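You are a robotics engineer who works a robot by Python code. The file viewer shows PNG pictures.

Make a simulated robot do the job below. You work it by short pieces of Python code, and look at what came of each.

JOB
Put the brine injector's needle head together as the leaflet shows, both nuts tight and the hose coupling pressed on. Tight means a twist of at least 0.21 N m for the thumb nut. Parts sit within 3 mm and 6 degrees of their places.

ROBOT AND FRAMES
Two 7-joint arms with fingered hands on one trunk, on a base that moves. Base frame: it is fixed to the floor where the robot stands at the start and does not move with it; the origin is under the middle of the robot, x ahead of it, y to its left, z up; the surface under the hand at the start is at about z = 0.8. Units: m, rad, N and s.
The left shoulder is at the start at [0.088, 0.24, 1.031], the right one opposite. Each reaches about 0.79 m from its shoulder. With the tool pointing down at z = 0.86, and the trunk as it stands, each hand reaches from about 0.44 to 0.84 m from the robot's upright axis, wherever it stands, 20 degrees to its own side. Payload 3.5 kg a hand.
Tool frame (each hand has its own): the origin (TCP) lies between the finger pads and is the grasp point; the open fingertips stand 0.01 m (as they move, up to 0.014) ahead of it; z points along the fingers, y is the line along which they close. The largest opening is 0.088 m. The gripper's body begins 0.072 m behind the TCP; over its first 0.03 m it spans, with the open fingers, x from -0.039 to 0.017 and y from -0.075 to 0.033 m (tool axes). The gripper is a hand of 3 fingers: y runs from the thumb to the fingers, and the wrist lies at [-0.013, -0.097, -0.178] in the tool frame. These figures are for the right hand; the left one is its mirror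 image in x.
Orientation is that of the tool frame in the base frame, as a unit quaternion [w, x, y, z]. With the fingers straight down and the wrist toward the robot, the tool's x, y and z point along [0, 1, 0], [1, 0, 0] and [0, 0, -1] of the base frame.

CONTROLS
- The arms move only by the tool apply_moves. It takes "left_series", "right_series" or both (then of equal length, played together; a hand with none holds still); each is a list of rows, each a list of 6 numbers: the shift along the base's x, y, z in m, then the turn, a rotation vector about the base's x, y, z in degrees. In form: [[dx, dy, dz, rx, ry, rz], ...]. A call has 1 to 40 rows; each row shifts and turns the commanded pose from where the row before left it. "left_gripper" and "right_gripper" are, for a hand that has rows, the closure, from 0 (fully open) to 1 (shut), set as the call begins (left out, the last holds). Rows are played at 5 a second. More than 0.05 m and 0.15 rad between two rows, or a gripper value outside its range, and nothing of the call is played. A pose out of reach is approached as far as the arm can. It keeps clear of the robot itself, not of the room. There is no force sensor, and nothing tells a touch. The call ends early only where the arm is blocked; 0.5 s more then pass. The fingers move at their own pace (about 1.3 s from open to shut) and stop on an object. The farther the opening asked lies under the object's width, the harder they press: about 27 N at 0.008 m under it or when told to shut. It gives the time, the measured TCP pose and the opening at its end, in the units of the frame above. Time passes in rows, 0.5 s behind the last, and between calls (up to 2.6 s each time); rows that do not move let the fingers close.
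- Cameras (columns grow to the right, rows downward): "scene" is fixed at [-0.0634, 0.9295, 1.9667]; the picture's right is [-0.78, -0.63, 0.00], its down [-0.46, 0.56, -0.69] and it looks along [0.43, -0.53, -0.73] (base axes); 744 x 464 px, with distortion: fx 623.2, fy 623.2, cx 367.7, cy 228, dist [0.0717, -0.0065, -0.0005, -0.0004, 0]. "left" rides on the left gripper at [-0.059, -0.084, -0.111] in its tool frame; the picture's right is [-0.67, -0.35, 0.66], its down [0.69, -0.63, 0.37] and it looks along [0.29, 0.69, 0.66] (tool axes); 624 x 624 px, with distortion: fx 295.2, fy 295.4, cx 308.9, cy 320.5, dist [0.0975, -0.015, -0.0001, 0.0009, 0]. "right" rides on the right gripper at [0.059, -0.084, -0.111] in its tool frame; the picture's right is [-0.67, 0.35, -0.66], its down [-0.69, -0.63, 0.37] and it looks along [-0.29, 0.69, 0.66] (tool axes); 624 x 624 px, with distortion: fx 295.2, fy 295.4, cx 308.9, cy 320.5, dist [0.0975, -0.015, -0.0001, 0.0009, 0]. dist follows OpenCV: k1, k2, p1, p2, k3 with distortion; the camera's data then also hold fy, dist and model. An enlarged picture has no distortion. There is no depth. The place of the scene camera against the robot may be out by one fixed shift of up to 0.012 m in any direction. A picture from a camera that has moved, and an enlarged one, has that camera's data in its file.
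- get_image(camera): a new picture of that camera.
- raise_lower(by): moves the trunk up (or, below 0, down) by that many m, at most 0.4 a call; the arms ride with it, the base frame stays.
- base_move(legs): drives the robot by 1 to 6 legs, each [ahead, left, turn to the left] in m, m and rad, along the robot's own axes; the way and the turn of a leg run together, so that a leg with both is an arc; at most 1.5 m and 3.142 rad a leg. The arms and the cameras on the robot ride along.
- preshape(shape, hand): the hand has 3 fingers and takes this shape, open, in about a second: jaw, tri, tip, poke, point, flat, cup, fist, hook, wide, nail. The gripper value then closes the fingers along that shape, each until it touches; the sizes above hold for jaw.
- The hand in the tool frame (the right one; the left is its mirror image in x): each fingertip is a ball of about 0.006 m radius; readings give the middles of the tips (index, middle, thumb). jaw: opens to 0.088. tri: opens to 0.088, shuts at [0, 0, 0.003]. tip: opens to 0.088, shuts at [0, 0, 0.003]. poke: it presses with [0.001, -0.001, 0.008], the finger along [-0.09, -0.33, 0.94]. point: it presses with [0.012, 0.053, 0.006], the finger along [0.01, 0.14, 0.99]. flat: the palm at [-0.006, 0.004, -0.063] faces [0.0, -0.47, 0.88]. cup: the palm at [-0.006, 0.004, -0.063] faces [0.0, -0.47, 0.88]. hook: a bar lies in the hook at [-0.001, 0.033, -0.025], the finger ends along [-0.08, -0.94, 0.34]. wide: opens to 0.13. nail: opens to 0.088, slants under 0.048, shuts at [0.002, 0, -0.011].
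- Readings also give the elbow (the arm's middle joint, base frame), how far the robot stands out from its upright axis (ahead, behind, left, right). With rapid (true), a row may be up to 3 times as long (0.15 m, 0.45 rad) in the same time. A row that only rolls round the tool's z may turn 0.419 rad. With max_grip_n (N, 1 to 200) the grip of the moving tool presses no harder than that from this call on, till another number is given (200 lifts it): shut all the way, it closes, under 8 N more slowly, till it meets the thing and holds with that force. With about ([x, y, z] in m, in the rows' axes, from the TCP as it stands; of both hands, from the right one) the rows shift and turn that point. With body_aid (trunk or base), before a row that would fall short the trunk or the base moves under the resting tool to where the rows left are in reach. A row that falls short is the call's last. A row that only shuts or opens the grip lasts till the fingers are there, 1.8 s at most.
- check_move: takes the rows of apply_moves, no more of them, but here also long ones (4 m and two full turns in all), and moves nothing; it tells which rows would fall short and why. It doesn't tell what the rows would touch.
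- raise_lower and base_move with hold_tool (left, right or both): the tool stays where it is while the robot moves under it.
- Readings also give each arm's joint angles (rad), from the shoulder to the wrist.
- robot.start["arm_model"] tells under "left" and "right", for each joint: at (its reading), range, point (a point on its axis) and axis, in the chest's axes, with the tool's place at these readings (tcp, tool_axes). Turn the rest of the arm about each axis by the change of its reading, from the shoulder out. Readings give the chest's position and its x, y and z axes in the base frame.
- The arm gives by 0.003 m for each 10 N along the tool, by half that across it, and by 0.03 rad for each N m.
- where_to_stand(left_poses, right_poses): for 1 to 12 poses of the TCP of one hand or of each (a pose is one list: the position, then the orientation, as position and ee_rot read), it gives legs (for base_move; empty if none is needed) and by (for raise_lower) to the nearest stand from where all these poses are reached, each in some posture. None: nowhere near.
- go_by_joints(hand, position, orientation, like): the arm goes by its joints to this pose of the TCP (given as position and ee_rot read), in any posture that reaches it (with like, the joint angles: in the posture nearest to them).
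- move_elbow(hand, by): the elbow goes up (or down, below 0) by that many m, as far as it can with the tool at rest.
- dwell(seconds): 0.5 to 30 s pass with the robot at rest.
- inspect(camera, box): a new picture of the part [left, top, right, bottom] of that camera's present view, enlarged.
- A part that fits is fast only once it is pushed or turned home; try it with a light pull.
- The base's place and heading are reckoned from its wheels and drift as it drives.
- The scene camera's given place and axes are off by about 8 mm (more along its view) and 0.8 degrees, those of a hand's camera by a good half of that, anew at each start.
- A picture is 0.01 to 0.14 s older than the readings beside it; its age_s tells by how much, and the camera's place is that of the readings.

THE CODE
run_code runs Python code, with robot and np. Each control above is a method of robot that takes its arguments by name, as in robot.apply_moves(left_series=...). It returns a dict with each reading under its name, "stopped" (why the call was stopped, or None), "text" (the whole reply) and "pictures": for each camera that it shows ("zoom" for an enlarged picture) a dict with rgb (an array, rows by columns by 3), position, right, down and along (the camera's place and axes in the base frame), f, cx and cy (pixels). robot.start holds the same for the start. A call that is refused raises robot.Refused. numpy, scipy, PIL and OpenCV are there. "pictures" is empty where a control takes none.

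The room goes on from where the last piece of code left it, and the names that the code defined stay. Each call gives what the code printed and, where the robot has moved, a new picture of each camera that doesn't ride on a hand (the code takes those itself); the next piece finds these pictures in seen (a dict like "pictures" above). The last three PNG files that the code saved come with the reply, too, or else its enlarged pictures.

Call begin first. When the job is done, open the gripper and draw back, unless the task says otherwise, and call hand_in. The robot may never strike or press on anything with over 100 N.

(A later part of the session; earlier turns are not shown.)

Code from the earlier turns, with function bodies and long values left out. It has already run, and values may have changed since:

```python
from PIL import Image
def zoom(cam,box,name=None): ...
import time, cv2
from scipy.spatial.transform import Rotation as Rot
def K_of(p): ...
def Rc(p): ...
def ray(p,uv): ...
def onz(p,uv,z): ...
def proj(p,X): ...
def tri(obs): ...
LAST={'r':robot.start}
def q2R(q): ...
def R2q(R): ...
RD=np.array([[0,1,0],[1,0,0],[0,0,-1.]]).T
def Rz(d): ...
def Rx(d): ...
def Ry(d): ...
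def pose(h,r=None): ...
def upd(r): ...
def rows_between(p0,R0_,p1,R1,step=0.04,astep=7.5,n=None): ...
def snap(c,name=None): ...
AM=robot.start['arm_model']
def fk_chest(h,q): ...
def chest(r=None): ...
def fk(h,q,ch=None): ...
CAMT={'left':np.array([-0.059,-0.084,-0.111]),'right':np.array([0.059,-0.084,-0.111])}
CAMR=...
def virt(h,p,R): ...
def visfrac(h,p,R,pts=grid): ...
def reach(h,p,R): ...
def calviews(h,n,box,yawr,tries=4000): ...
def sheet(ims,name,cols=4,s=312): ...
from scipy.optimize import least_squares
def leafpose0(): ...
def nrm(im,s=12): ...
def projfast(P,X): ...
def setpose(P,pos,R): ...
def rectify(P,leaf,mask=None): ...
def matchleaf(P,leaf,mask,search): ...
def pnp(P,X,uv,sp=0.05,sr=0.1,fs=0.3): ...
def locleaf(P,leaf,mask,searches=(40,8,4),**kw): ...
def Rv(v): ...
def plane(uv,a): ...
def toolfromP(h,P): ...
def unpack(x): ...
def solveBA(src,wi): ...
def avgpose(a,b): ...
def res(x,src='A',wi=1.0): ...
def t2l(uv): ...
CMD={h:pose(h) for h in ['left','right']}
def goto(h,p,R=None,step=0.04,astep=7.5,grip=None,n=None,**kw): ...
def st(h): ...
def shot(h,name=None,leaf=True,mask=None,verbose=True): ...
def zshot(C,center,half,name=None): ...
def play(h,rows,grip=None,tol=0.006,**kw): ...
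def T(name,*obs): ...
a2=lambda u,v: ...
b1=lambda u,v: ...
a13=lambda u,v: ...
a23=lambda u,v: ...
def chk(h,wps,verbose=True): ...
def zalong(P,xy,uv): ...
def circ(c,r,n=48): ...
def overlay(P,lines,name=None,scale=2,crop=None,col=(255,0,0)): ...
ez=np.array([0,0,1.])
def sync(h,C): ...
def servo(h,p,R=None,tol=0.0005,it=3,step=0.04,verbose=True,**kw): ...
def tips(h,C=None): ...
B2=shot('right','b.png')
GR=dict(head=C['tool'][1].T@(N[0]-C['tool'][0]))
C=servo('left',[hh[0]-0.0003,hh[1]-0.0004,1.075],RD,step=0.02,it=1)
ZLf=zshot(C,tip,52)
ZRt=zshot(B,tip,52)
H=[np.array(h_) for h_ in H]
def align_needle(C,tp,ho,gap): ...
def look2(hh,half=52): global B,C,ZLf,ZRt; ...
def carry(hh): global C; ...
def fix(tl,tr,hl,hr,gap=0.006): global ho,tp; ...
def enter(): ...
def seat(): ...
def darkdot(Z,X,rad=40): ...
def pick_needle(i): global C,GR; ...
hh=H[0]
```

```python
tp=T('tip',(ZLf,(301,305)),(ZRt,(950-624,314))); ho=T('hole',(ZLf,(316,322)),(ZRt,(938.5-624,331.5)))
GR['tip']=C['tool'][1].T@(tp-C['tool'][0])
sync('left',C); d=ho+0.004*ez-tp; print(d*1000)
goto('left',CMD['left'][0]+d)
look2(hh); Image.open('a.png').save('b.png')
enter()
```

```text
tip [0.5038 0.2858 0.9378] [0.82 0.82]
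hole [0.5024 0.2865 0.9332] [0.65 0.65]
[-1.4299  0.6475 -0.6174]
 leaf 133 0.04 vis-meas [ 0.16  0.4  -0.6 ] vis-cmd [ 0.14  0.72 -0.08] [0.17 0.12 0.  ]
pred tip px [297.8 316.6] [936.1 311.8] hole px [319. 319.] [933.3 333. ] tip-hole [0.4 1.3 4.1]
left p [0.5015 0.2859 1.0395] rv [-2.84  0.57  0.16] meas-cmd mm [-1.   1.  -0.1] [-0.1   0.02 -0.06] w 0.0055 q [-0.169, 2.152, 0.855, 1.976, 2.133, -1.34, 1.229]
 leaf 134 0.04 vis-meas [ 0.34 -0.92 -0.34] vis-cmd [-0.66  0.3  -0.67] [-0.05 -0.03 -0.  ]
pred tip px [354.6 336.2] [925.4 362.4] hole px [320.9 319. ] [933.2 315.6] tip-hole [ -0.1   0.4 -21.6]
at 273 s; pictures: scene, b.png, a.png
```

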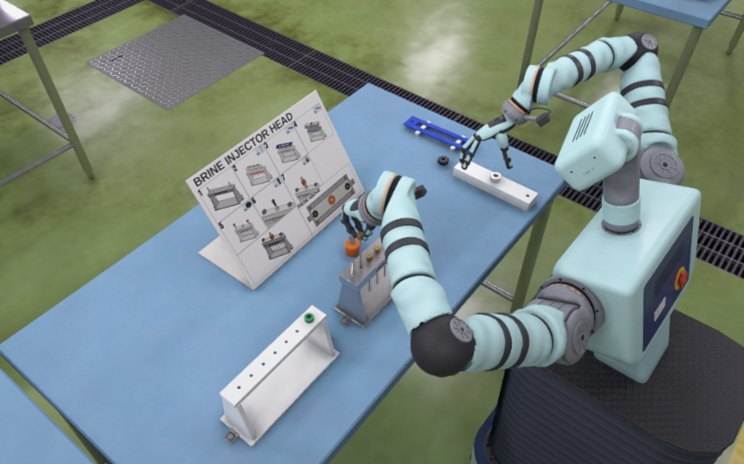

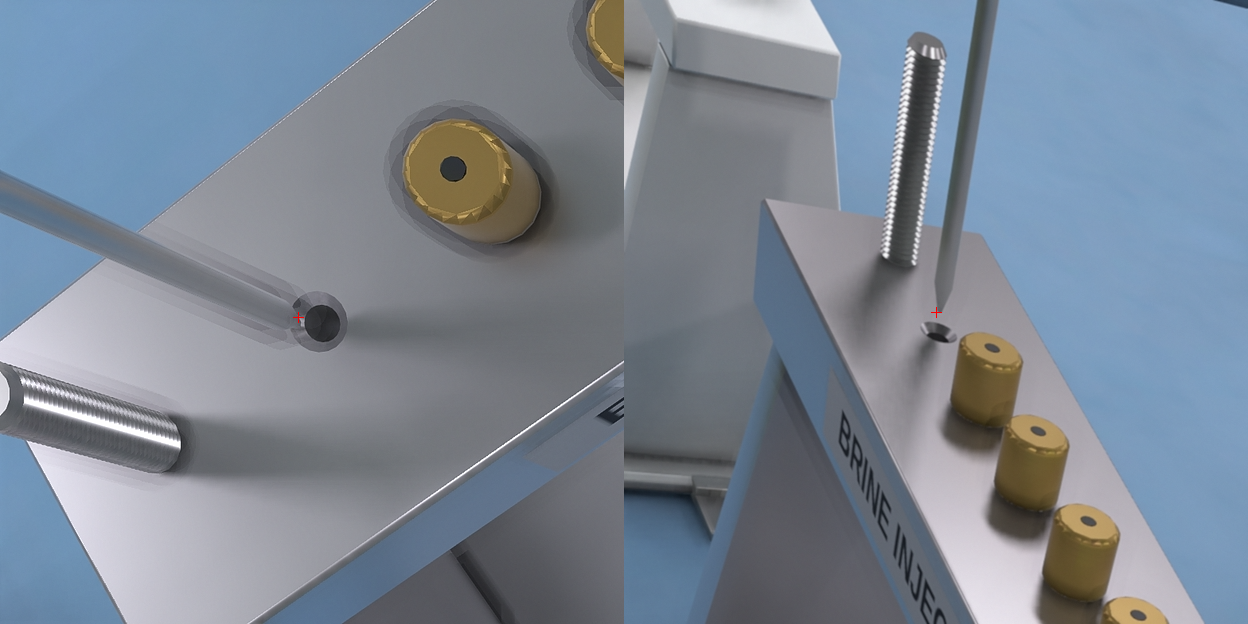

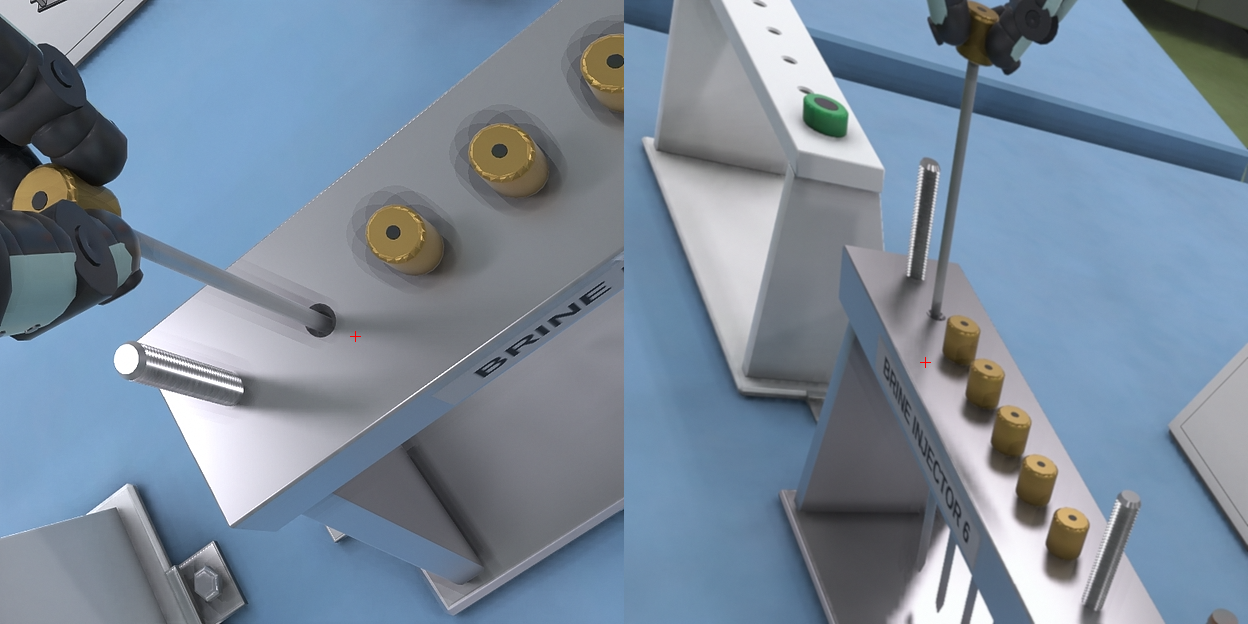

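```python
sync('left',C); Rt=Rx(-1.5)@RD
goto('left',np.array([ho[0],ho[1],0.962])-Rt@GR['head'],Rt,step=0.008); st('left')
look2(hh+0.02*ez,70)
```

```text
left p [0.5032 0.2837 0.9614] rv [-1.54 -0.08 -0.16] meas-cmd mm [ 0.  -1.7  0.9] [-0.04 -0.08 -0.16] w 0.0054 q [-0.319, 2.135, 0.798, 2.117, 1.836, -1.136, 1.316]
 leaf 122 0.03 vis-meas [-0.04  0.92 -0.11] vis-cmd [-0.28 -0.74  0.26] [-0.07 -0.07 -0.22]
pred tip px [693.1 487.8] [885.6 660.1] hole px [314.8 318.6] [934.1 324.5] tip-hole [   2.4    2.6 -119.6]
at 275 s; pictures: scene, a.png
```

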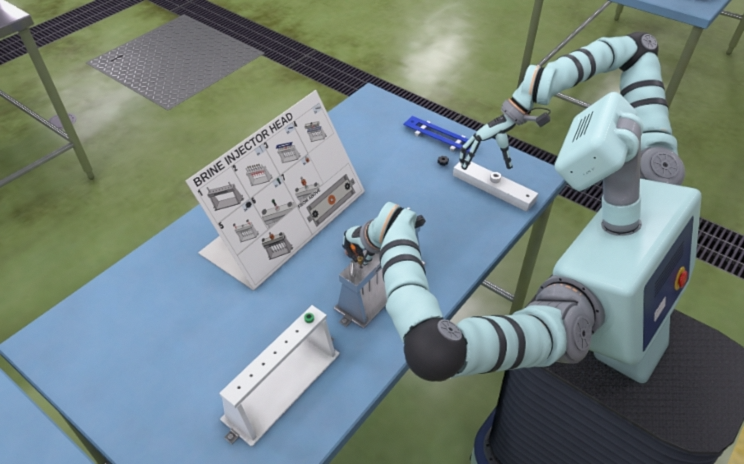

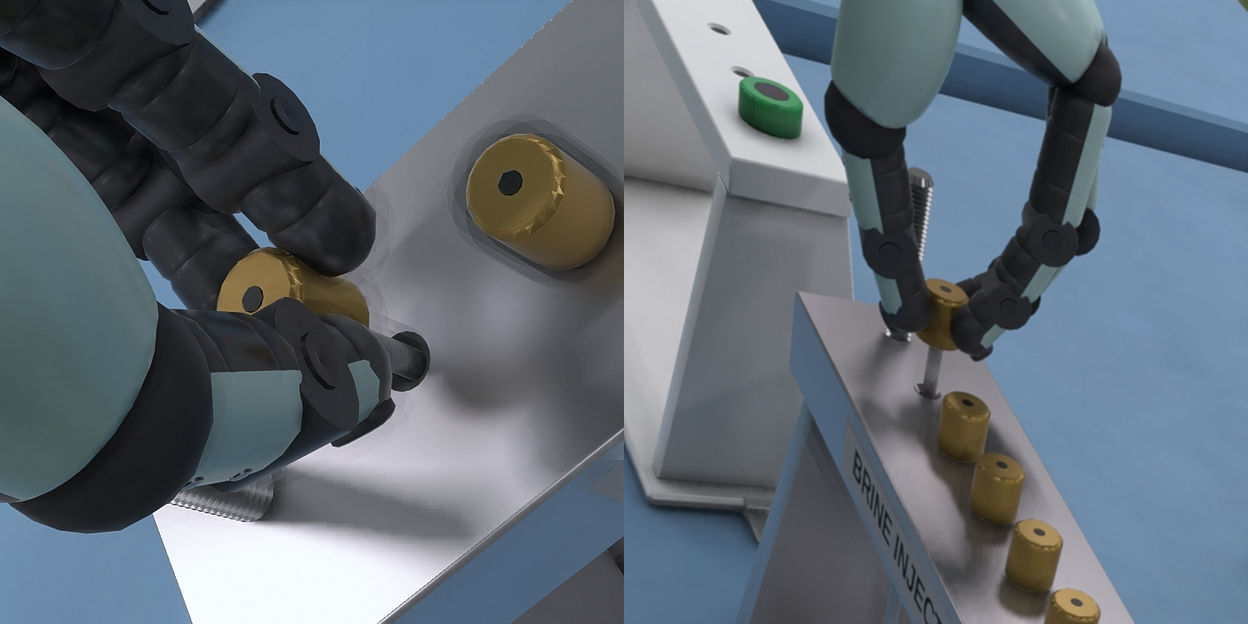

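```python
seat()
goto('left',[0.50,0.29,1.10],RD); goto('left',[0.47,0.52,1.10],RD); st('left')
goto('right',[0.52,-0.25,1.08],Rz(20)@Rx(10)@RD)
goto('right',[0.62,-0.42,1.0],Rz(20)@Rx(10)@RD); st('right')
G1=shot('right','a.png'); G1z=zshot(G1,[0.70,-0.33,0.82],120,'b.png')
```

```text
left p [0.5019 0.2853 0.9474] rv [-1.62  0.   -0.16] meas-cmd mm [-1.3 -0.1  2.3] [-0.05  0.07  0.05] w 0.0077 q [-0.346, 2.14, 0.777, 2.131, 1.777, -1.091, 1.332]
 leaf 127 0.04 vis-meas [-0.01 -0.55 -0.5 ] vis-cmd [0.75 0.72 0.44] [0.04 0.13 0.28]
pred tip px [419.3 396.9] [906.3 491.4] hole px [320.4 319.6] [931.7 331.2] tip-hole [  2.9   7.7 -44.7]
left p [0.4699 0.5208 1.0988] rv [-0.32  0.16 -0.32] meas-cmd mm [-0.1  0.8 -1.2] [-0.32  0.16 -0.32] w 0.0327 q [0.007, 1.806, 0.897, 1.47, 2.314, -1.871, 0.677]
right p [ 0.6223 -0.4185  0.9997] rv [10.11  2.12 20.14] meas-cmd mm [ 2.3  1.5 -0.3] [0.15 0.39 0.22] w 0.0877 q [1.878, 1.571, -1.438, 1.223, 2.527, -1.335, 0.108]
at 287 s; pictures: scene, c.png, a.png, b.png
```

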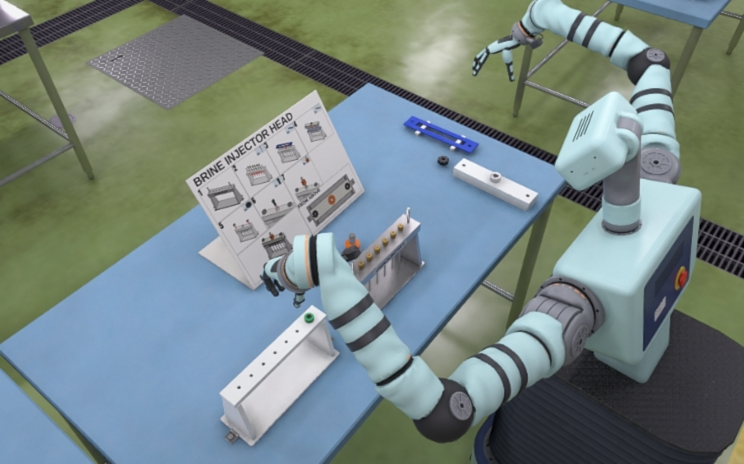

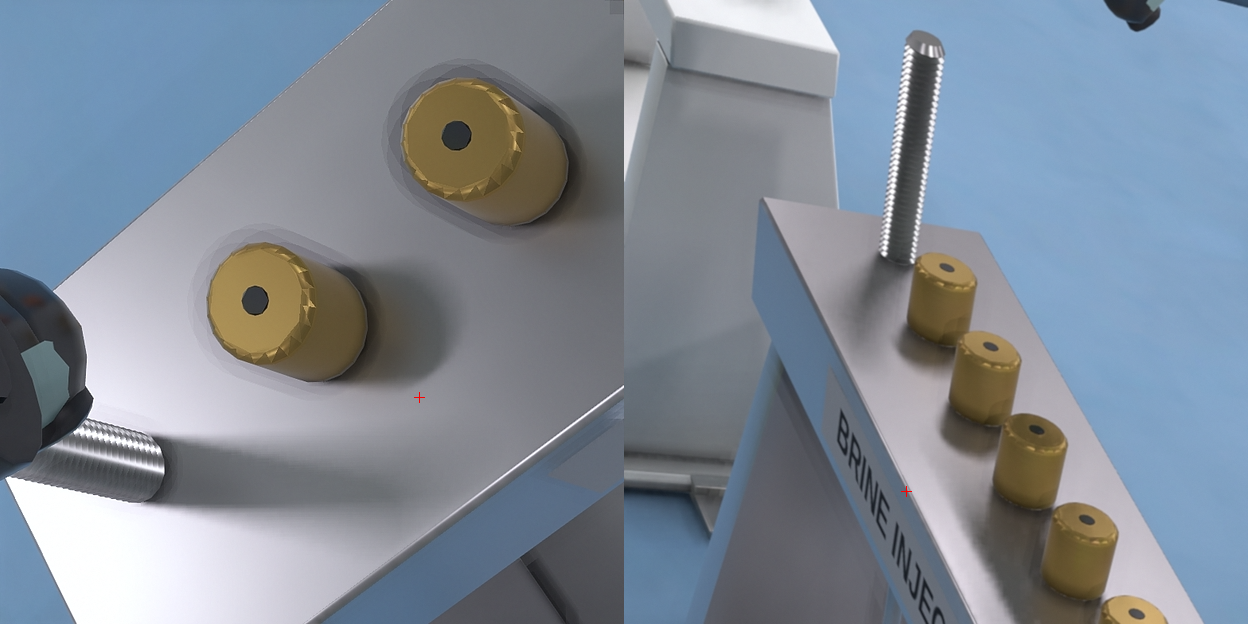

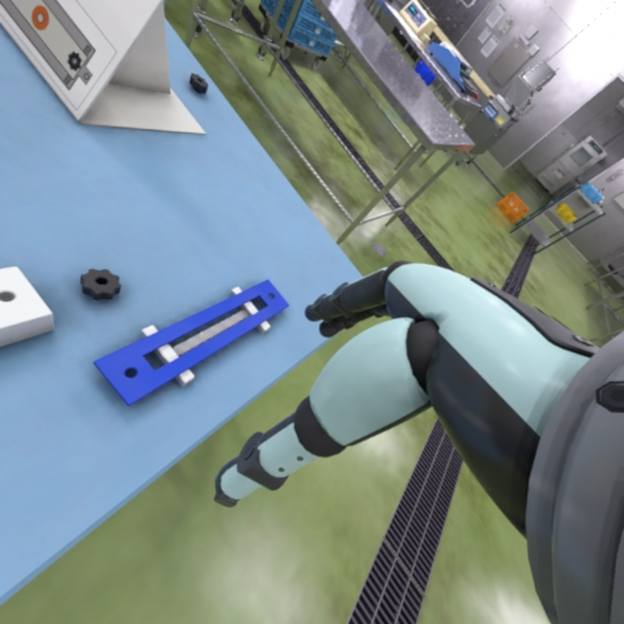

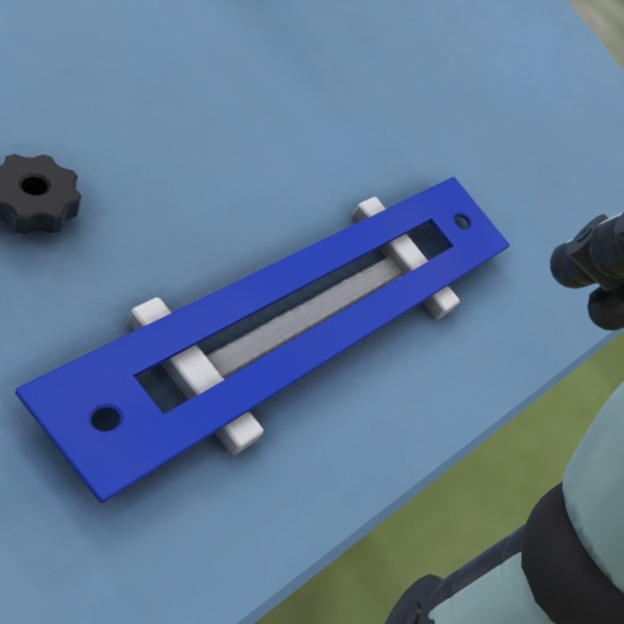

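```python
goto('right',[0.66,-0.24,1.03],Rz(25)@Ry(8)@RD); st('right')
G2=shot('right','a.png'); G2z=zshot(G2,[0.70,-0.31,0.82],130)
goto('right',[0.46,-0.30,1.06],Rz(15)@Ry(8)@RD); st('right')
G3=shot('right','b.png'); G3z=zshot(G3,[0.70,-0.31,0.82],90); M3z=zshot(G3,[0.48,-0.25,0.83],130)
sheet([G2z['rgb'],G3z['rgb'],M3z['rgb']],'c.png',3,624)
```

```text
right p [ 0.6609 -0.2403  1.031 ] rv [-1.63  7.84 24.84] meas-cmd mm [ 0.9 -0.3  1. ] [ 0.11 -0.01 -0.13] w 0.0877 q [2.142, 1.169, -1.55, 1.234, 2.304, -1.449, 0.511]
 leaf 21 0.1 vis-meas [ 0.8   0.46 -0.86] vis-cmd [ 1.48  0.44 -0.78] [ 0.16  0.09 -0.09]
right p [ 0.4613 -0.2962  1.0586] rv [-1.06  7.56 14.88] meas-cmd mm [ 1.3  3.8 -1.4] [ 0.03 -0.39 -0.09] w 0.0877 q [2.334, 1.806, -1.51, 2.065, 2.347, -1.66, 1.026]
at 290 s; pictures: scene, a.png, b.png, c.png
```

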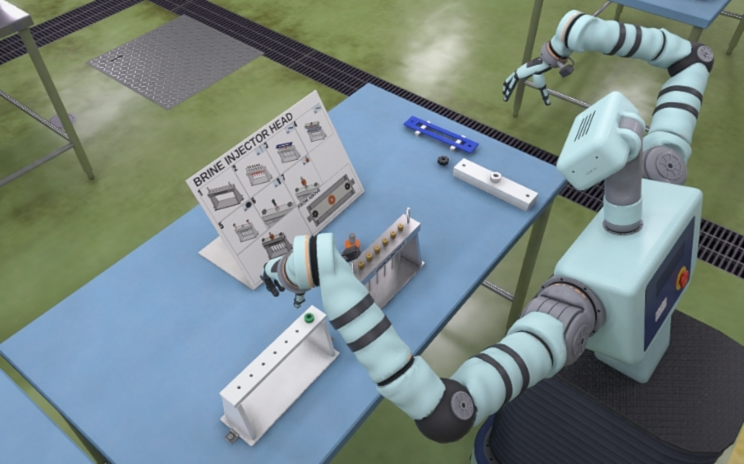

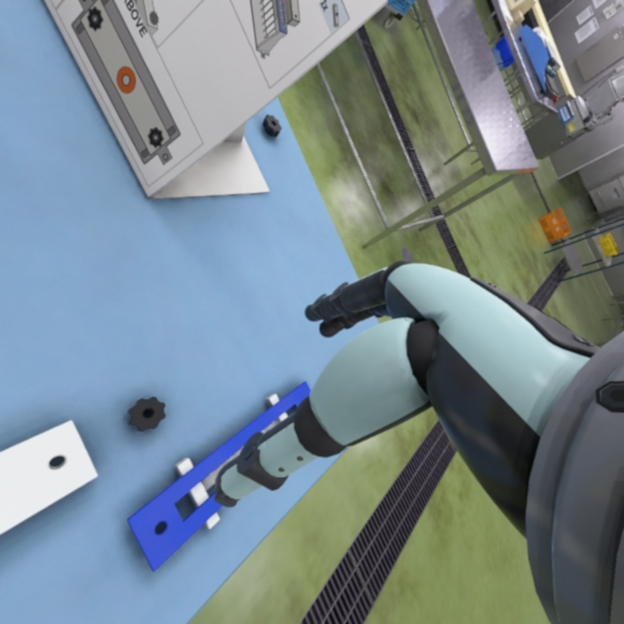

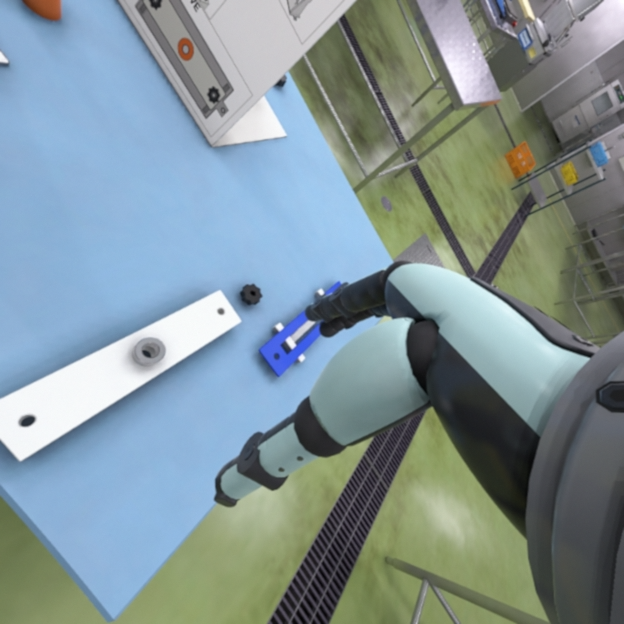

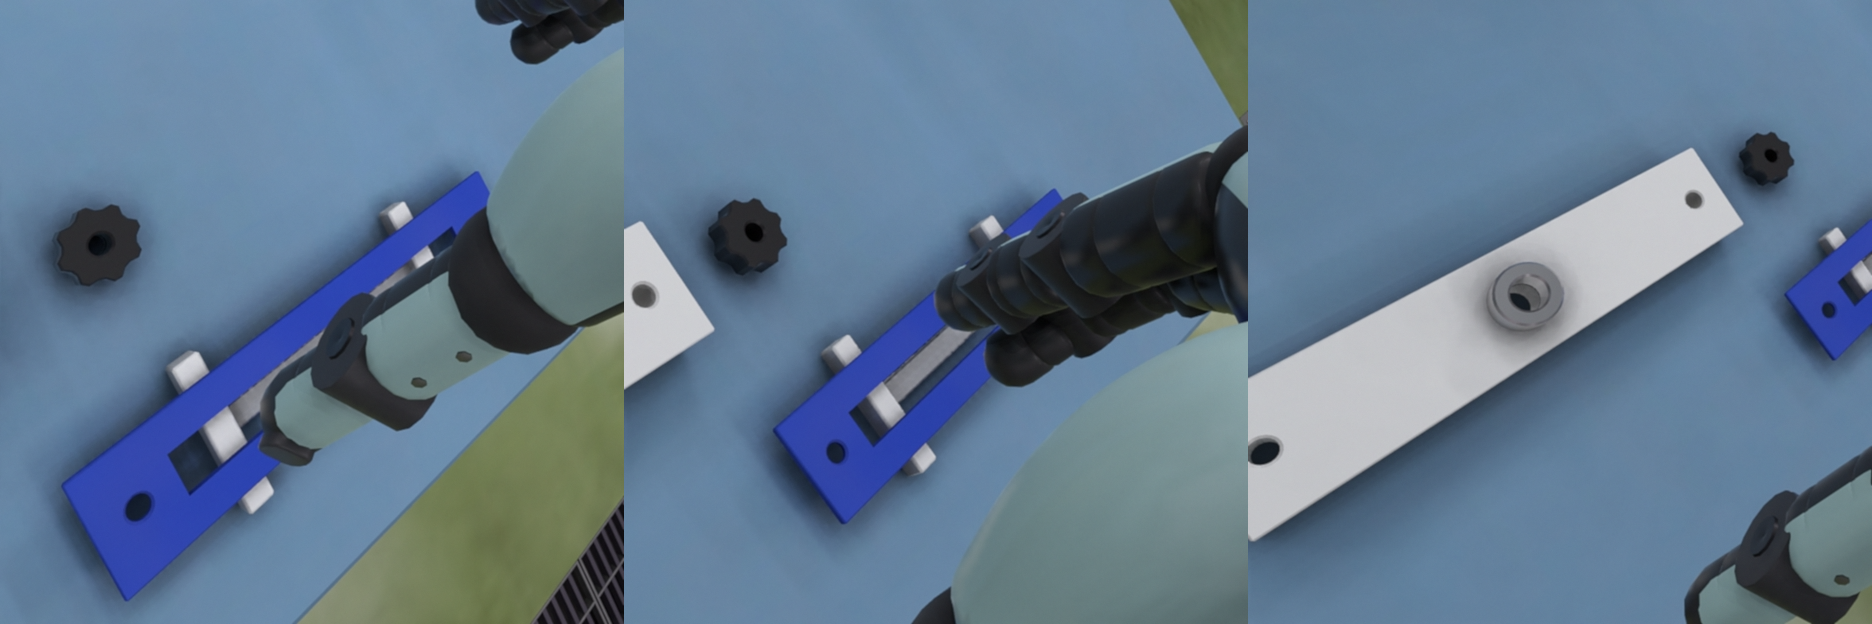

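```python
g3=lambda u,v:(G3z,(u-624,v)); m3=lambda u,v:(M3z,(u-1248,v))
gc1=T('g near-left',(G1z,(16,389)),(G2z,(62,486)),g3(775,432))
gc2=T('g near-right',(G1z,(101,498)),(G2z,(127,600)),g3(844,522))
gc3=T('g far-left',(G1z,(454,177)),(G2z,(477,171)),g3(1056,189))
gh1=T('g hole near',(G1z,(106.5,417.5)),(G2z,(138.5,506)),g3(836.5,451.5))
zg=np.mean([gc1[2],gc2[2],gc3[2],gh1[2]])
print('far right',onz(G1z,(509,244),zg),'far hole',onz(G1z,(462,221),zg),'near hole',onz(G1z,(106.5,417.5),zg))
print('slot',onz(G1z,(133,375),zg),onz(G1z,(164,414),zg),onz(G1z,(432,218),zg),onz(G1z,(455,246),zg))
T('bar',(G1z,(150,309)),(G2z,(185,364)),g3(842,347));T('bar2',(G1z,(370,205)),(G2z,(397,213)),g3(987,226))
nut1=T('nut1',(G1z,(34,184)),(G2z,(100,243)),g3(754,232))
mh1=T('man hole far',(G1,(7,296)),(G2,(57,462)),m3(1694,199.5))
T('man corner',(G1,(53,314)),(G2,(98,475)),m3(1743,223));T('man corner2',(G1,(17,267)),(G2,(72,421)),m3(1692,148))
print('near hole',onz(G3,(27,420),mh1[2]),onz(G3,(21,460),mh1[2]))
T('port',m3(1528,293),(B2,(0,0))) if False else None
nut2=T('nut2',(G1,(200,81)),(G2,(273,123)))
T('stand corner',(G1,(205,134)),(G2,(269,193)),(G3,(287,136)))
T('stand corner0',(G1,(79,121)),(G2,(150,197)),(G3,(213,146)))
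print('table corner',onz(G3,(112,621),0.8))
```

```text
g near-left [ 0.5971 -0.3088  0.8144] [0.83 0.47 1.15]
g near-right [ 0.6003 -0.3567  0.8152] [0.51 0.71 0.64]
g far-left [ 0.8254 -0.2947  0.8152] [0.14 0.52 0.64]
g hole near [ 0.6156 -0.3316  0.8149] [0.25 0.22 0.32]
far right [ 0.8288 -0.3427  0.8149] far hole [ 0.8109 -0.3195  0.8149] near hole [ 0.6156 -0.3314  0.8149]
slot [ 0.631  -0.3211  0.8149] [ 0.6323 -0.3399  0.8149] [ 0.7951 -0.3112  0.8149] [ 0.7964 -0.3303  0.8149]
bar [ 0.6516 -0.2974  0.8087] [0.59 0.4  0.66]
bar2 [ 0.7702 -0.2906  0.8101] [0.74 0.38 0.91]
nut1 [ 0.6395 -0.2351  0.8171] [0.5  0.47 0.69]
man hole far [ 0.5739 -0.2367  0.8288] [0.34 0.21 0.37]
man corner [ 0.5911 -0.2611  0.8278] [0.21 0.3  0.1 ]
man corner2 [ 0.59   -0.2125  0.8288] [0.28 0.63 0.44]
near hole [ 0.3778 -0.2392  0.8288] [ 0.3618 -0.2641  0.8288]
nut2 [0.991  0.1142 0.8148] [0.42 0.42]
stand corner [ 0.9236 -0.0027  0.8042] [0.19 0.59 0.67]
stand corner0 [ 0.7364 -0.0074  0.8063] [1.02 1.03 0.55]
table corner [ 0.3445 -0.4228  0.8   ]
at 290 s; pictures: none, as the robot has not moved
```

```python
gcen=np.array([0.7132,-0.3255,0.815]); gyaw=3.5
FC=np.array([0.5030,0.2163,0.933]); FYAW=np.degrees(np.arctan2(0.5041-0.5013,0.3143-0.1178)); print(FYAW)
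Rg=Rz(90+gyaw)@RD; Rf=Rz(FYAW)@RD
chk('right',[(gcen+[0,0,0.15],Rg),(gcen,Rg),(gcen+[0,0,0.22],Rg),([0.52,-0.05,1.04],Rf),(FC+[0,0,0.1],Rf),(FC,Rf)])
print(robot.where_to_stand(right_poses=[list(gcen)+R2q(Rg),list(FC+[0,0,0.1])+R2q(Rf),list(FC)+R2q(Rf)])['text'])
def ik(h,p,R,q0,ch=None,w=0.02):
    rng_=np.array(AM[h]['range']); q0=np.clip(q0,rng_[:,0]+1e-3,rng_[:,1]-1e-3)
    def f(q):
        pp,RR,_,_=fk(h,q,ch); return np.r_[(pp-p)*10,Rot.from_matrix(RR@R.T).as_rotvec()*2,w*(q-q0)]
    s=least_squares(f,q0,bounds=(rng_[:,0],rng_[:,1])); r=f(s.x)
    return s.x,np.linalg.norm(r[:3])/10,np.linalg.norm(r[3:6])/2
```

```text
0.8163731600310944
right hand would fall short: row 4, 5, 6, 7, 8, 9, 14, 15 (row 4: joint 5 at its end (1 is at the shoulder); short by 0.047 m and 0.244 rad; another posture of the arm reaches the last pose; with body_aid the robot looks for a place from which the rows are in reach)
right fingertips at the last pose, as now bent (base frame): [[0.553, 0.222, 0.93], [0.555, 0.208, 0.929], [0.454, 0.216, 0.931]]
legs: [[0.15, 0.0, 0.0], [0.0, 0.0, 0.262]]
by: 0.0
at 290 s; pictures: scene
```

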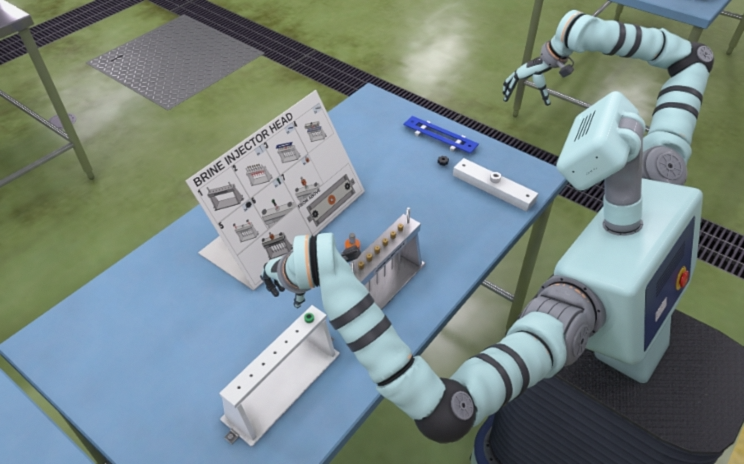

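```python
def ikfast(h,p,R,q0,ch=None,margin=0.06,iters=60):
    rg=np.array(AM[h]['range']); lo,hi=rg[:,0]+margin,rg[:,1]-margin; q=np.clip(q0,lo,hi)
    for it in range(iters):
        pp,RR,pts,axs=fk(h,q,ch); e=np.r_[p-pp,0.2*Rot.from_matrix(R@RR.T).as_rotvec()]
        if np.linalg.norm(e)<5e-4: return q,True
        J=np.vstack([np.cross(axs,pp-pts).T,0.2*axs.T]); free=np.ones(7,bool)
        for _ in range(3):
            Jf=J*free; dq=Jf.T@np.linalg.solve(Jf@Jf.T+1e-4*np.eye(6),e)
            blk=((q<=lo+1e-9)&(dq<0))|((q>=hi-1e-9)&(dq>0))
            if not (blk&free).any(): break
            free&=~blk
        dq*=min(1,0.3/np.abs(dq).max()); q=np.clip(q+dq,lo,hi)
    return q,False
def yawrange(h,p,q0,y0=20,ch=None,tilt=np.eye(3)):
    q,ok=ikfast(h,np.array(p),Rz(y0)@tilt@RD,q0,ch,iters=150)
    if not ok: return None
    out=[]
    for s in(-1,1):
        qq=q;y=y0
        while abs(y)<200:
            q2,ok=ikfast(h,np.array(p),Rz(y+s*10)@tilt@RD,qq,ch,iters=30)
            if not ok: break
            qq=q2;y+=s*10
        out.append(y)
    return out
qr=np.array(LAST['r']['right_joint angles'])
t0=time.time()
for z in [0.82,0.98]:
    print('z',z)
    for x in [0.42,0.5,0.58,0.66,0.74]:
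        print(x,[(y,yawrange('right',[x,y,z],qr,20)) for y in [-0.45,-0.3,-0.15,0,0.15]])
print(time.time()-t0)
```

```text
z 0.82
0.42 [(-0.45, [-80, 70]), (-0.3, [20, 130]), (-0.15, None), (0, [-70, 180]), (0.15, [-50, 190])]
0.5 [(-0.45, [-90, 100]), (-0.3, [-60, 120]), (-0.15, [-60, 150]), (0, [-70, 160]), (0.15, [-60, 150])]
0.58 [(-0.45, [-120, 100]), (-0.3, [-90, 120]), (-0.15, [-80, 140]), (0, [-80, 150]), (0.15, [-40, 110])]
0.66 [(-0.45, [-110, 50]), (-0.3, [-110, 90]), (-0.15, [-100, 110]), (0, [-60, 100]), (0.15, [0, 60])]
0.74 [(-0.45, None), (-0.3, [-70, 50]), (-0.15, [-60, 60]), (0, [-20, 40]), (0.15, None)]
z 0.98
0.42 [(-0.45, [-80, 60]), (-0.3, [-60, 80]), (-0.15, [20, 110]), (0, [-50, 140]), (0.15, [-40, 150])]
0.5 [(-0.45, [-100, 50]), (-0.3, [-80, 90]), (-0.15, [-80, 110]), (0, [-60, 130]), (0.15, [-50, 140])]
0.58 [(-0.45, [-110, 80]), (-0.3, [-100, 90]), (-0.15, [-80, 110]), (0, [-70, 130]), (0.15, [-40, 100])]
0.66 [(-0.45, [-110, 50]), (-0.3, [-100, 90]), (-0.15, [-90, 100]), (0, [-60, 90]), (0.15, [0, 50])]
0.74 [(-0.45, None), (-0.3, [-70, 40]), (-0.15, [-50, 50]), (0, [-10, 40]), (0.15, None)]
6.461831569671631
at 290 s; pictures: none, as the robot has not moved
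```

```python
goto('right',[0.50,-0.50,1.15],Rz(-45)@RD); st('right')
V1=shot('right','a.png',leaf=False)
goto('right',[0.45,-0.55,1.15],Rz(-75)@Ry(10)@RD); st('right')
V2=shot('right','b.png',leaf=False)
```

```text
right p [ 0.501  -0.4991  1.149 ] rv [  0.08   0.42 -44.97] meas-cmd mm [ 1.   0.9 -1. ] [0.23 0.34 0.03] w 0.0877 q [2.374, 1.773, -1.464, 1.548, 2.161, -2.241, 1.724]
right p [ 0.4509 -0.5503  1.1473] rv [  6.45   8.55 -74.57] meas-cmd mm [ 0.9 -0.3 -2.7] [-0.05  0.05  0.24] w 0.0877 q [2.548, 1.773, -1.662, 1.368, 2.562, -2.8, 2.424]
at 295 s; pictures: scene, a.png, b.png
```

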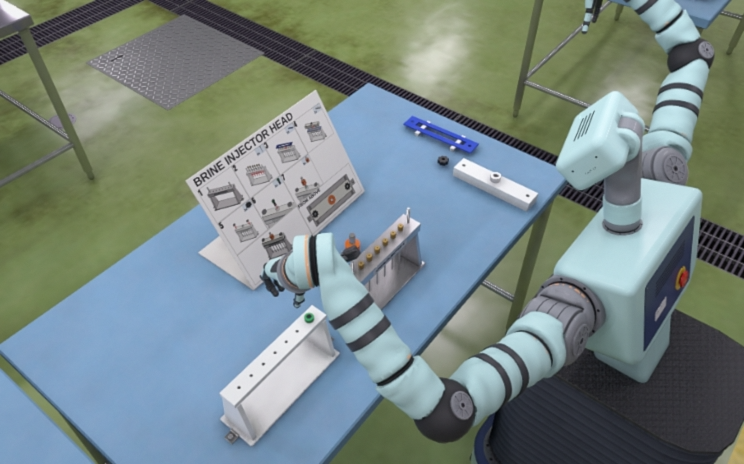

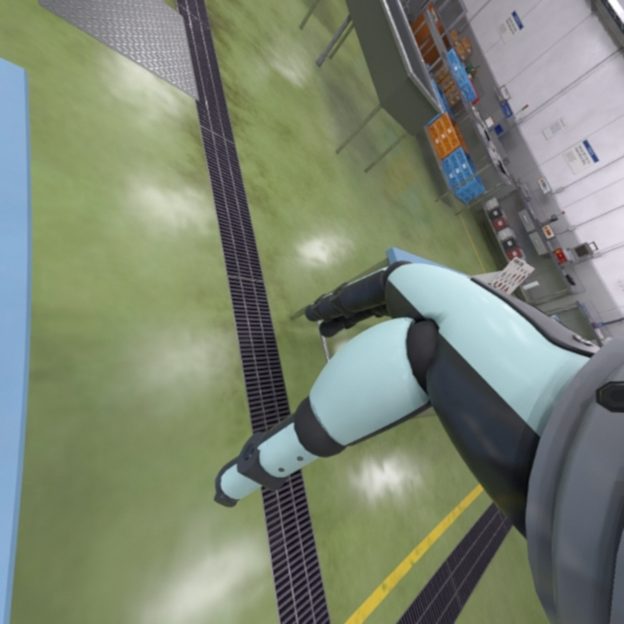

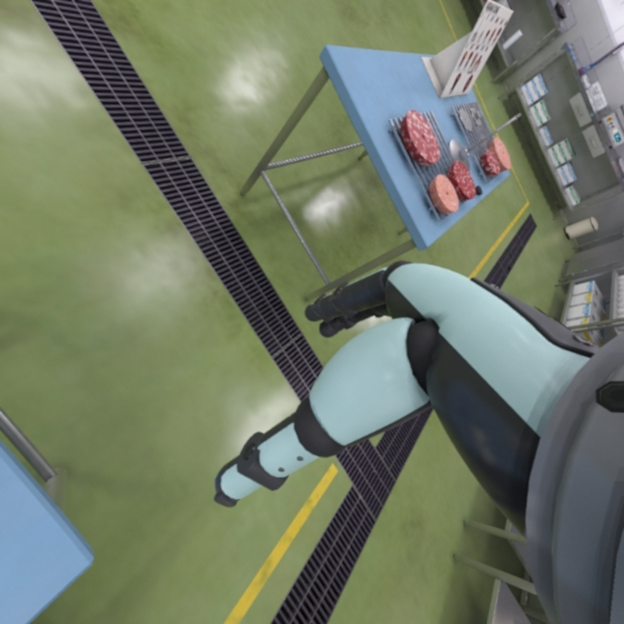

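```python
print('legs',onz(V2,(243,195),0),onz(V2,(307,301),0),'corners',onz(V2,(323,48),0.8),onz(V2,(428,246),0.8),'our corner',onz(V2,(94,558),0.8),'our far corner',onz(V1,(27,68),0.8))
print('sink legs',onz(V1,(337,153),0),onz(V1,(319,65),0))
print('steel table leg',onz(G2,(364,247),0),onz(G3,(356,191),0))
Ssc=robot.get_image(camera='scene')['pictures']['scene']; Ssc=dict(Ssc); Ssc['h']='scene'
Zs=zoom('scene',[440,280,744,464],'a.png')
print('base front',onz(Ssc,(473,450),0.1),onz(Ssc,(505,400),0.3))
print(LAST['r']['text'])
```

```text
legs [ 1.0364 -1.5776  0.    ] [ 0.3797 -1.5788  0.    ] corners [ 1.0146 -1.4284  0.8   ] [ 0.37   -1.4629  0.8   ] our corner [ 0.3457 -0.4273  0.8   ] our far corner [ 1.0599 -0.4163  0.8   ]
sink legs [ 2.917  -2.6732  0.    ] [ 4.2347 -2.8233  0.    ]
steel table leg [2.3262 0.0756 0.    ] [2.4874 0.0962 0.    ]
base front [0.2098 0.0838 0.1   ] [ 0.1886 -0.0103  0.3   ]
time_s: 294.7
left_position: [0.4697, 0.5191, 1.0994]
left_ee_rot: [-0.002, 0.708, 0.706, -0.001]
left_width: 0.0327
left_shape: tri
left_fingertips: [[-0.0071, 0.0207, 0.0026], [0.0067, 0.0205, 0.0035], [0.0003, -0.0221, 0.0011]]
left_joint angles: [-0.012, 1.808, 0.908, 1.47, 2.311, -1.862, 0.672]
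left_elbow: [0.1366, 0.5249, 1.1116]
right_position: [0.4509, -0.5503, 1.1473]
right_ee_rot: [-0.086, 0.987, 0.132, -0.012]
right_width: 0.0877
right_shape: jaw
right_fingertips: [[0.0045, 0.0498, 0.0025], [-0.0092, 0.0497, 0.0034], [0.0004, -0.0499, 0.0011]]
right_joint angles: [2.548, 1.773, -1.662, 1.368, 2.562, -2.8, 2.424]
right_elbow: [0.1853, -0.4985, 1.1769]
right joints allow a turn about the tool's z of: [0.524, -1.571]
trunk travel left (down, up): [-0.125, 0.33]
robot x, y, heading: [-0.002, -0.0017, 0.003]
stands out: [0.523, 0.238, 0.6, 0.62]
chest position: [0.0589, -0.0005, 1.0371]
chest axes: [[0.9584, -0.0001, -0.2853], [0.0, 1.0, -0.0001], [0.2853, 0.0001, 0.9584]]
at 295 s; pictures: a.png
```

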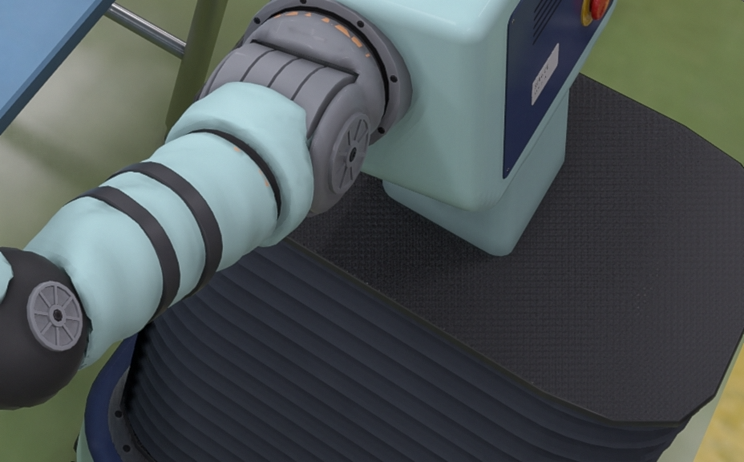

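```python
OD={'R':np.eye(3),'t':np.zeros(3)}
def o2w(p,R): return OD['R']@np.array(p)+OD['t'],OD['R']@R
def w2o(p,R): return OD['R'].T@(np.array(p)-OD['t']),OD['R'].T@R
def pose(h,r=None):
    r=r or LAST['r']; return o2w(np.array(r[h+'_position'],float),q2R(r[h+'_ee_rot']))
def chest(r=None):
    r=r or LAST['r']; return o2w(np.array(r['chest position']),np.array(r['chest axes']).T)
def toolfromP(h,P):
    R=Rc(P)@CAMR[h].T; return o2w(P['position']-R@CAMT[h],R)
def rows_o(rows): return [list(map(float,np.r_[OD['R'].T@np.array(w[:3]),OD['R'].T@np.array(w[3:])])) for w in rows]
def play(h,rows,grip=None,tol=0.006,atol=2.5,**kw):
    r=None
    for i in range(0,len(rows),40):
        a={h+'_series':rows_o(rows[i:i+40])}
        if grip is not None: a[h+'_gripper']=float(grip)
        r=upd(robot.apply_moves(**a,**kw))
        p,R=CMD[h]
        for w in rows[i:i+40]:
            p=p+np.array(w[:3]);R=Rot.from_rotvec(w[3:],degrees=True).as_matrix()@R
        CMD[h]=(p,R); m=pose(h)
        bad=np.linalg.norm(m[0]-p)>tol or np.linalg.norm(Rot.from_matrix(m[1]@R.T).as_rotvec(degrees=True))>atol
        if r.get('stopped') or bad:
            print('SHORT',(m[0]-p)*1000,Rot.from_matrix(m[1]@R.T).as_rotvec(degrees=True)); print(r['text'])
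            CMD[h]=m; raise RuntimeError('move fell short')
    return r
def chk(h,wps,verbose=True):
    p0,R0_=CMD[h]; rows=[]
    for p,R in wps:
        rows+=rows_between(p0,R0_,p,R,0.15,25); p0,R0_=np.array(p),R
    t=robot.check_move(**{h+'_series':rows_o(rows)})['text']
    if verbose: print(t)
    return t.startswith('every row')
def base():
    x,y,a=LAST['r']['robot x, y, heading']; p,R=o2w([x,y,0],Rz(np.degrees(a))); return np.array([p[0],p[1],np.degrees(np.arctan2(R[1,0],R[0,0]))])
def drive(legs,**kw):
    r=upd(robot.base_move(legs=[[float(a) for a in l] for l in legs],**kw))
    for h in CMD: CMD[h]=pose(h)
    print('base',base(),'stands out',r['stands out'],r['text'][:0]); return r
def legto(x,y,deg=None):
    b=base(); d=Rz(-b[2])@np.array([x-b[0],y-b[1],0]); L=[]
    if np.linalg.norm(d)>1e-3: L.append([d[0],d[1],0])
    if deg is not None:
        da=(deg-b[2]+180)%360-180
        if abs(da)>0.3: L.append([0,0,np.radians(da)])
    return drive(L)
def rb(p,yaw=0,tilt=np.eye(3)):
    b=base(); return np.array([b[0],b[1],0])+Rz(b[2])@np.array(p),Rz(b[2]+yaw)@tilt@RD
goto('right',[0.45,-0.45,1.15],Rz(-20)@RD)
goto('right',[0.45,-0.18,1.15],RD); st('right')
goto('left',[0.45,0.20,1.15],RD,grip=0); st('left')
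print(LAST['r']['stands out'],LAST['r']['left_elbow'],LAST['r']['right_elbow'])
r=drive([[-0.08,0,0],[0,-0.92,0]])
print(r['text'])
```

```text
right p [ 0.4497 -0.1782  1.1505] rv [-0.32  0.16  0.16] meas-cmd mm [-0.3  1.8  0.5] [-0.32  0.16  0.16] w 0.0877 q [2.588, 1.438, -1.428, 2.021, 2.429, -1.955, 1.784]
left p [0.451  0.1984 1.1502] rv [ 0.    0.32 -0.16] meas-cmd mm [ 1.  -1.6  0.2] [-0.    0.32 -0.16] w 0.0868 q [0.026, 2.409, 0.998, 1.857, 2.499, -1.637, 1.429]
[0.514, 0.238, 0.5, 0.504] [0.173, 0.4248, 1.2555] [0.2432, -0.4416, 1.2308]
base [-0.0763 -0.9435 -0.0573] stands out [0.514, 0.241, 0.5, 0.503] 
time_s: 306.8
left_position: [0.3721, -0.7431, 1.1503]
left_ee_rot: [-0.001, 0.709, 0.705, -0.002]
left_width: 0.0868
left_shape: tri
left_fingertips: [[-0.0068, 0.0472, 0.0031], [0.007, 0.0502, 0.0029], [-0.0004, -0.05, 0.0009]]
left_joint angles: [0.028, 2.407, 1.0, 1.859, 2.499, -1.635, 1.429]
left_elbow: [0.0947, -0.5173, 1.2553]
right_position: [0.3732, -1.1217, 1.1491]
right_ee_rot: [0.0, 0.707, 0.707, -0.002]
right_width: 0.0877
right_shape: jaw
right_fingertips: [[0.0045, 0.0498, 0.0025], [-0.0092, 0.0497, 0.0034], [0.0004, -0.0499, 0.0011]]
right_joint angles: [2.588, 1.44, -1.426, 2.021, 2.433, -1.953, 1.784]
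right_elbow: [0.1693, -1.3811, 1.2298]
trunk travel left (down, up): [-0.124, 0.33]
robot x, y, heading: [-0.0763, -0.9435, -0.001]
stands out: [0.514, 0.241, 0.5, 0.503]
chest position: [-0.0188, -0.9408, 1.039]
chest axes: [[0.9583, -0.0007, -0.2857], [0.0004, 1.0, -0.001], [0.2857, 0.0008, 0.9583]]
at 307 s; pictures: scene
```

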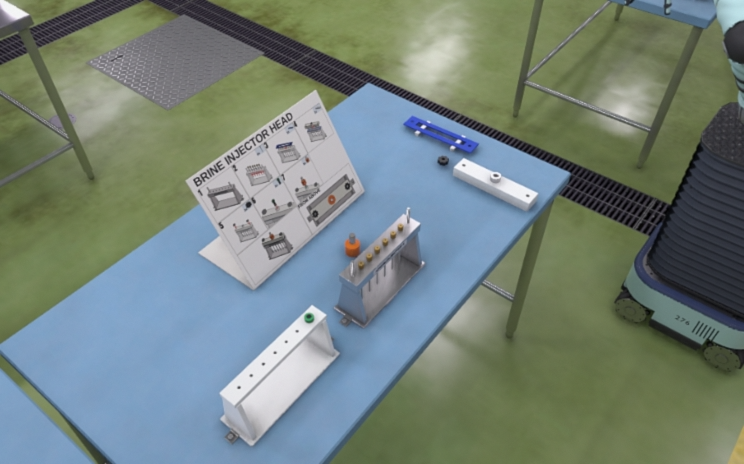

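```python
print(onz(Ssc,(632,315),0.02),onz(Ssc,(722,365),0.02))
r=drive([[0.85,0.02,0],[0.80,0,0]])
V3=shot('left','a.png',leaf=False); V4=shot('right','b.png',leaf=False)
```

```text
[ 0.0446 -0.7736  0.02  ] [-0.2765 -0.7662  0.02  ]
base [ 1.5982 -0.9378 -0.974 ] stands out [0.515, 0.253, 0.499, 0.505]
at 316 s; pictures: scene, a.png, b.png
```

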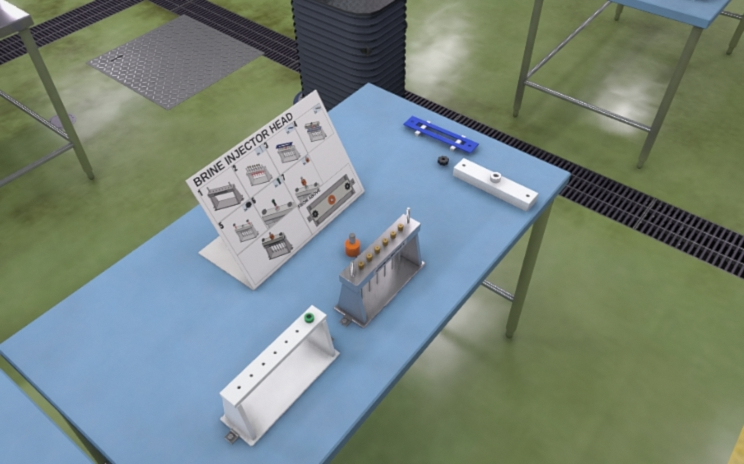

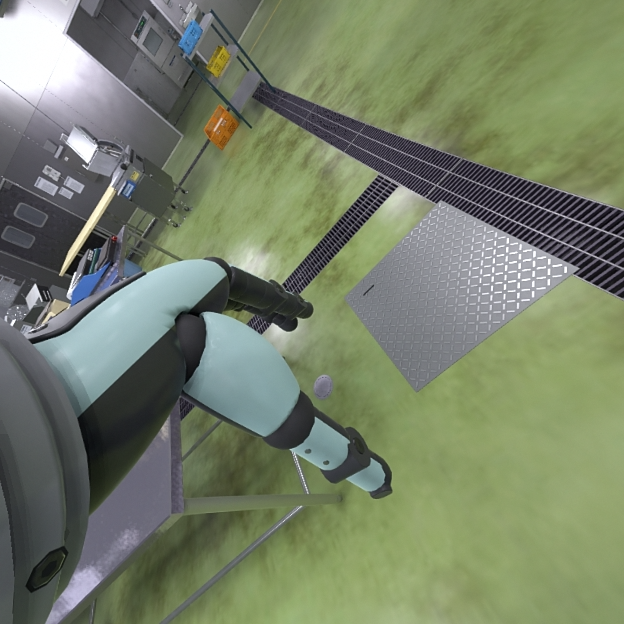

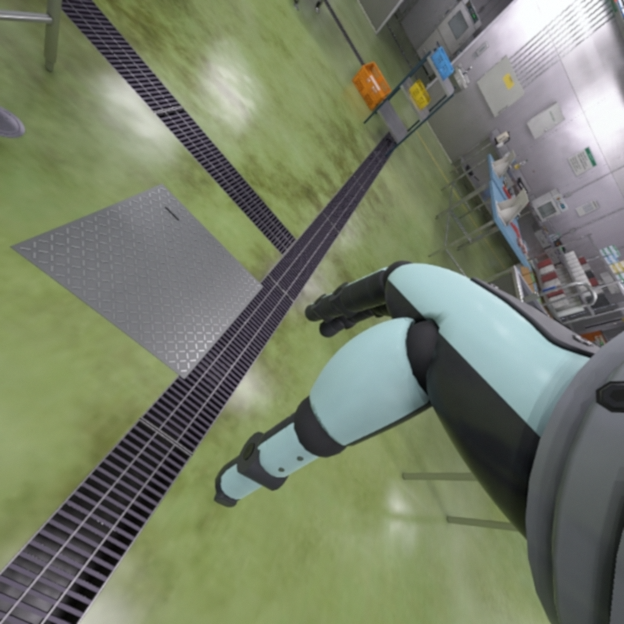

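```python
r=drive([[0,0,np.radians(90.5)],[0,0,np.radians(90.5)]])
r=legto(1.58,0.0,180)
V3=shot('left','a.png',leaf=False); V4=shot('right','b.png',leaf=False)
print(proj(V3,nut2),proj(V4,nut2))
```

```text
base [   1.5991   -0.9394 -177.6742] stands out [0.514, 0.264, 0.5, 0.504] 
base [  1.5703   0.0194 179.3358] stands out [0.514, 0.261, 0.5, 0.504] 
[618.9665 212.8574] [139.8879 323.9856]
at 330 s; pictures: scene, a.png, b.png
```

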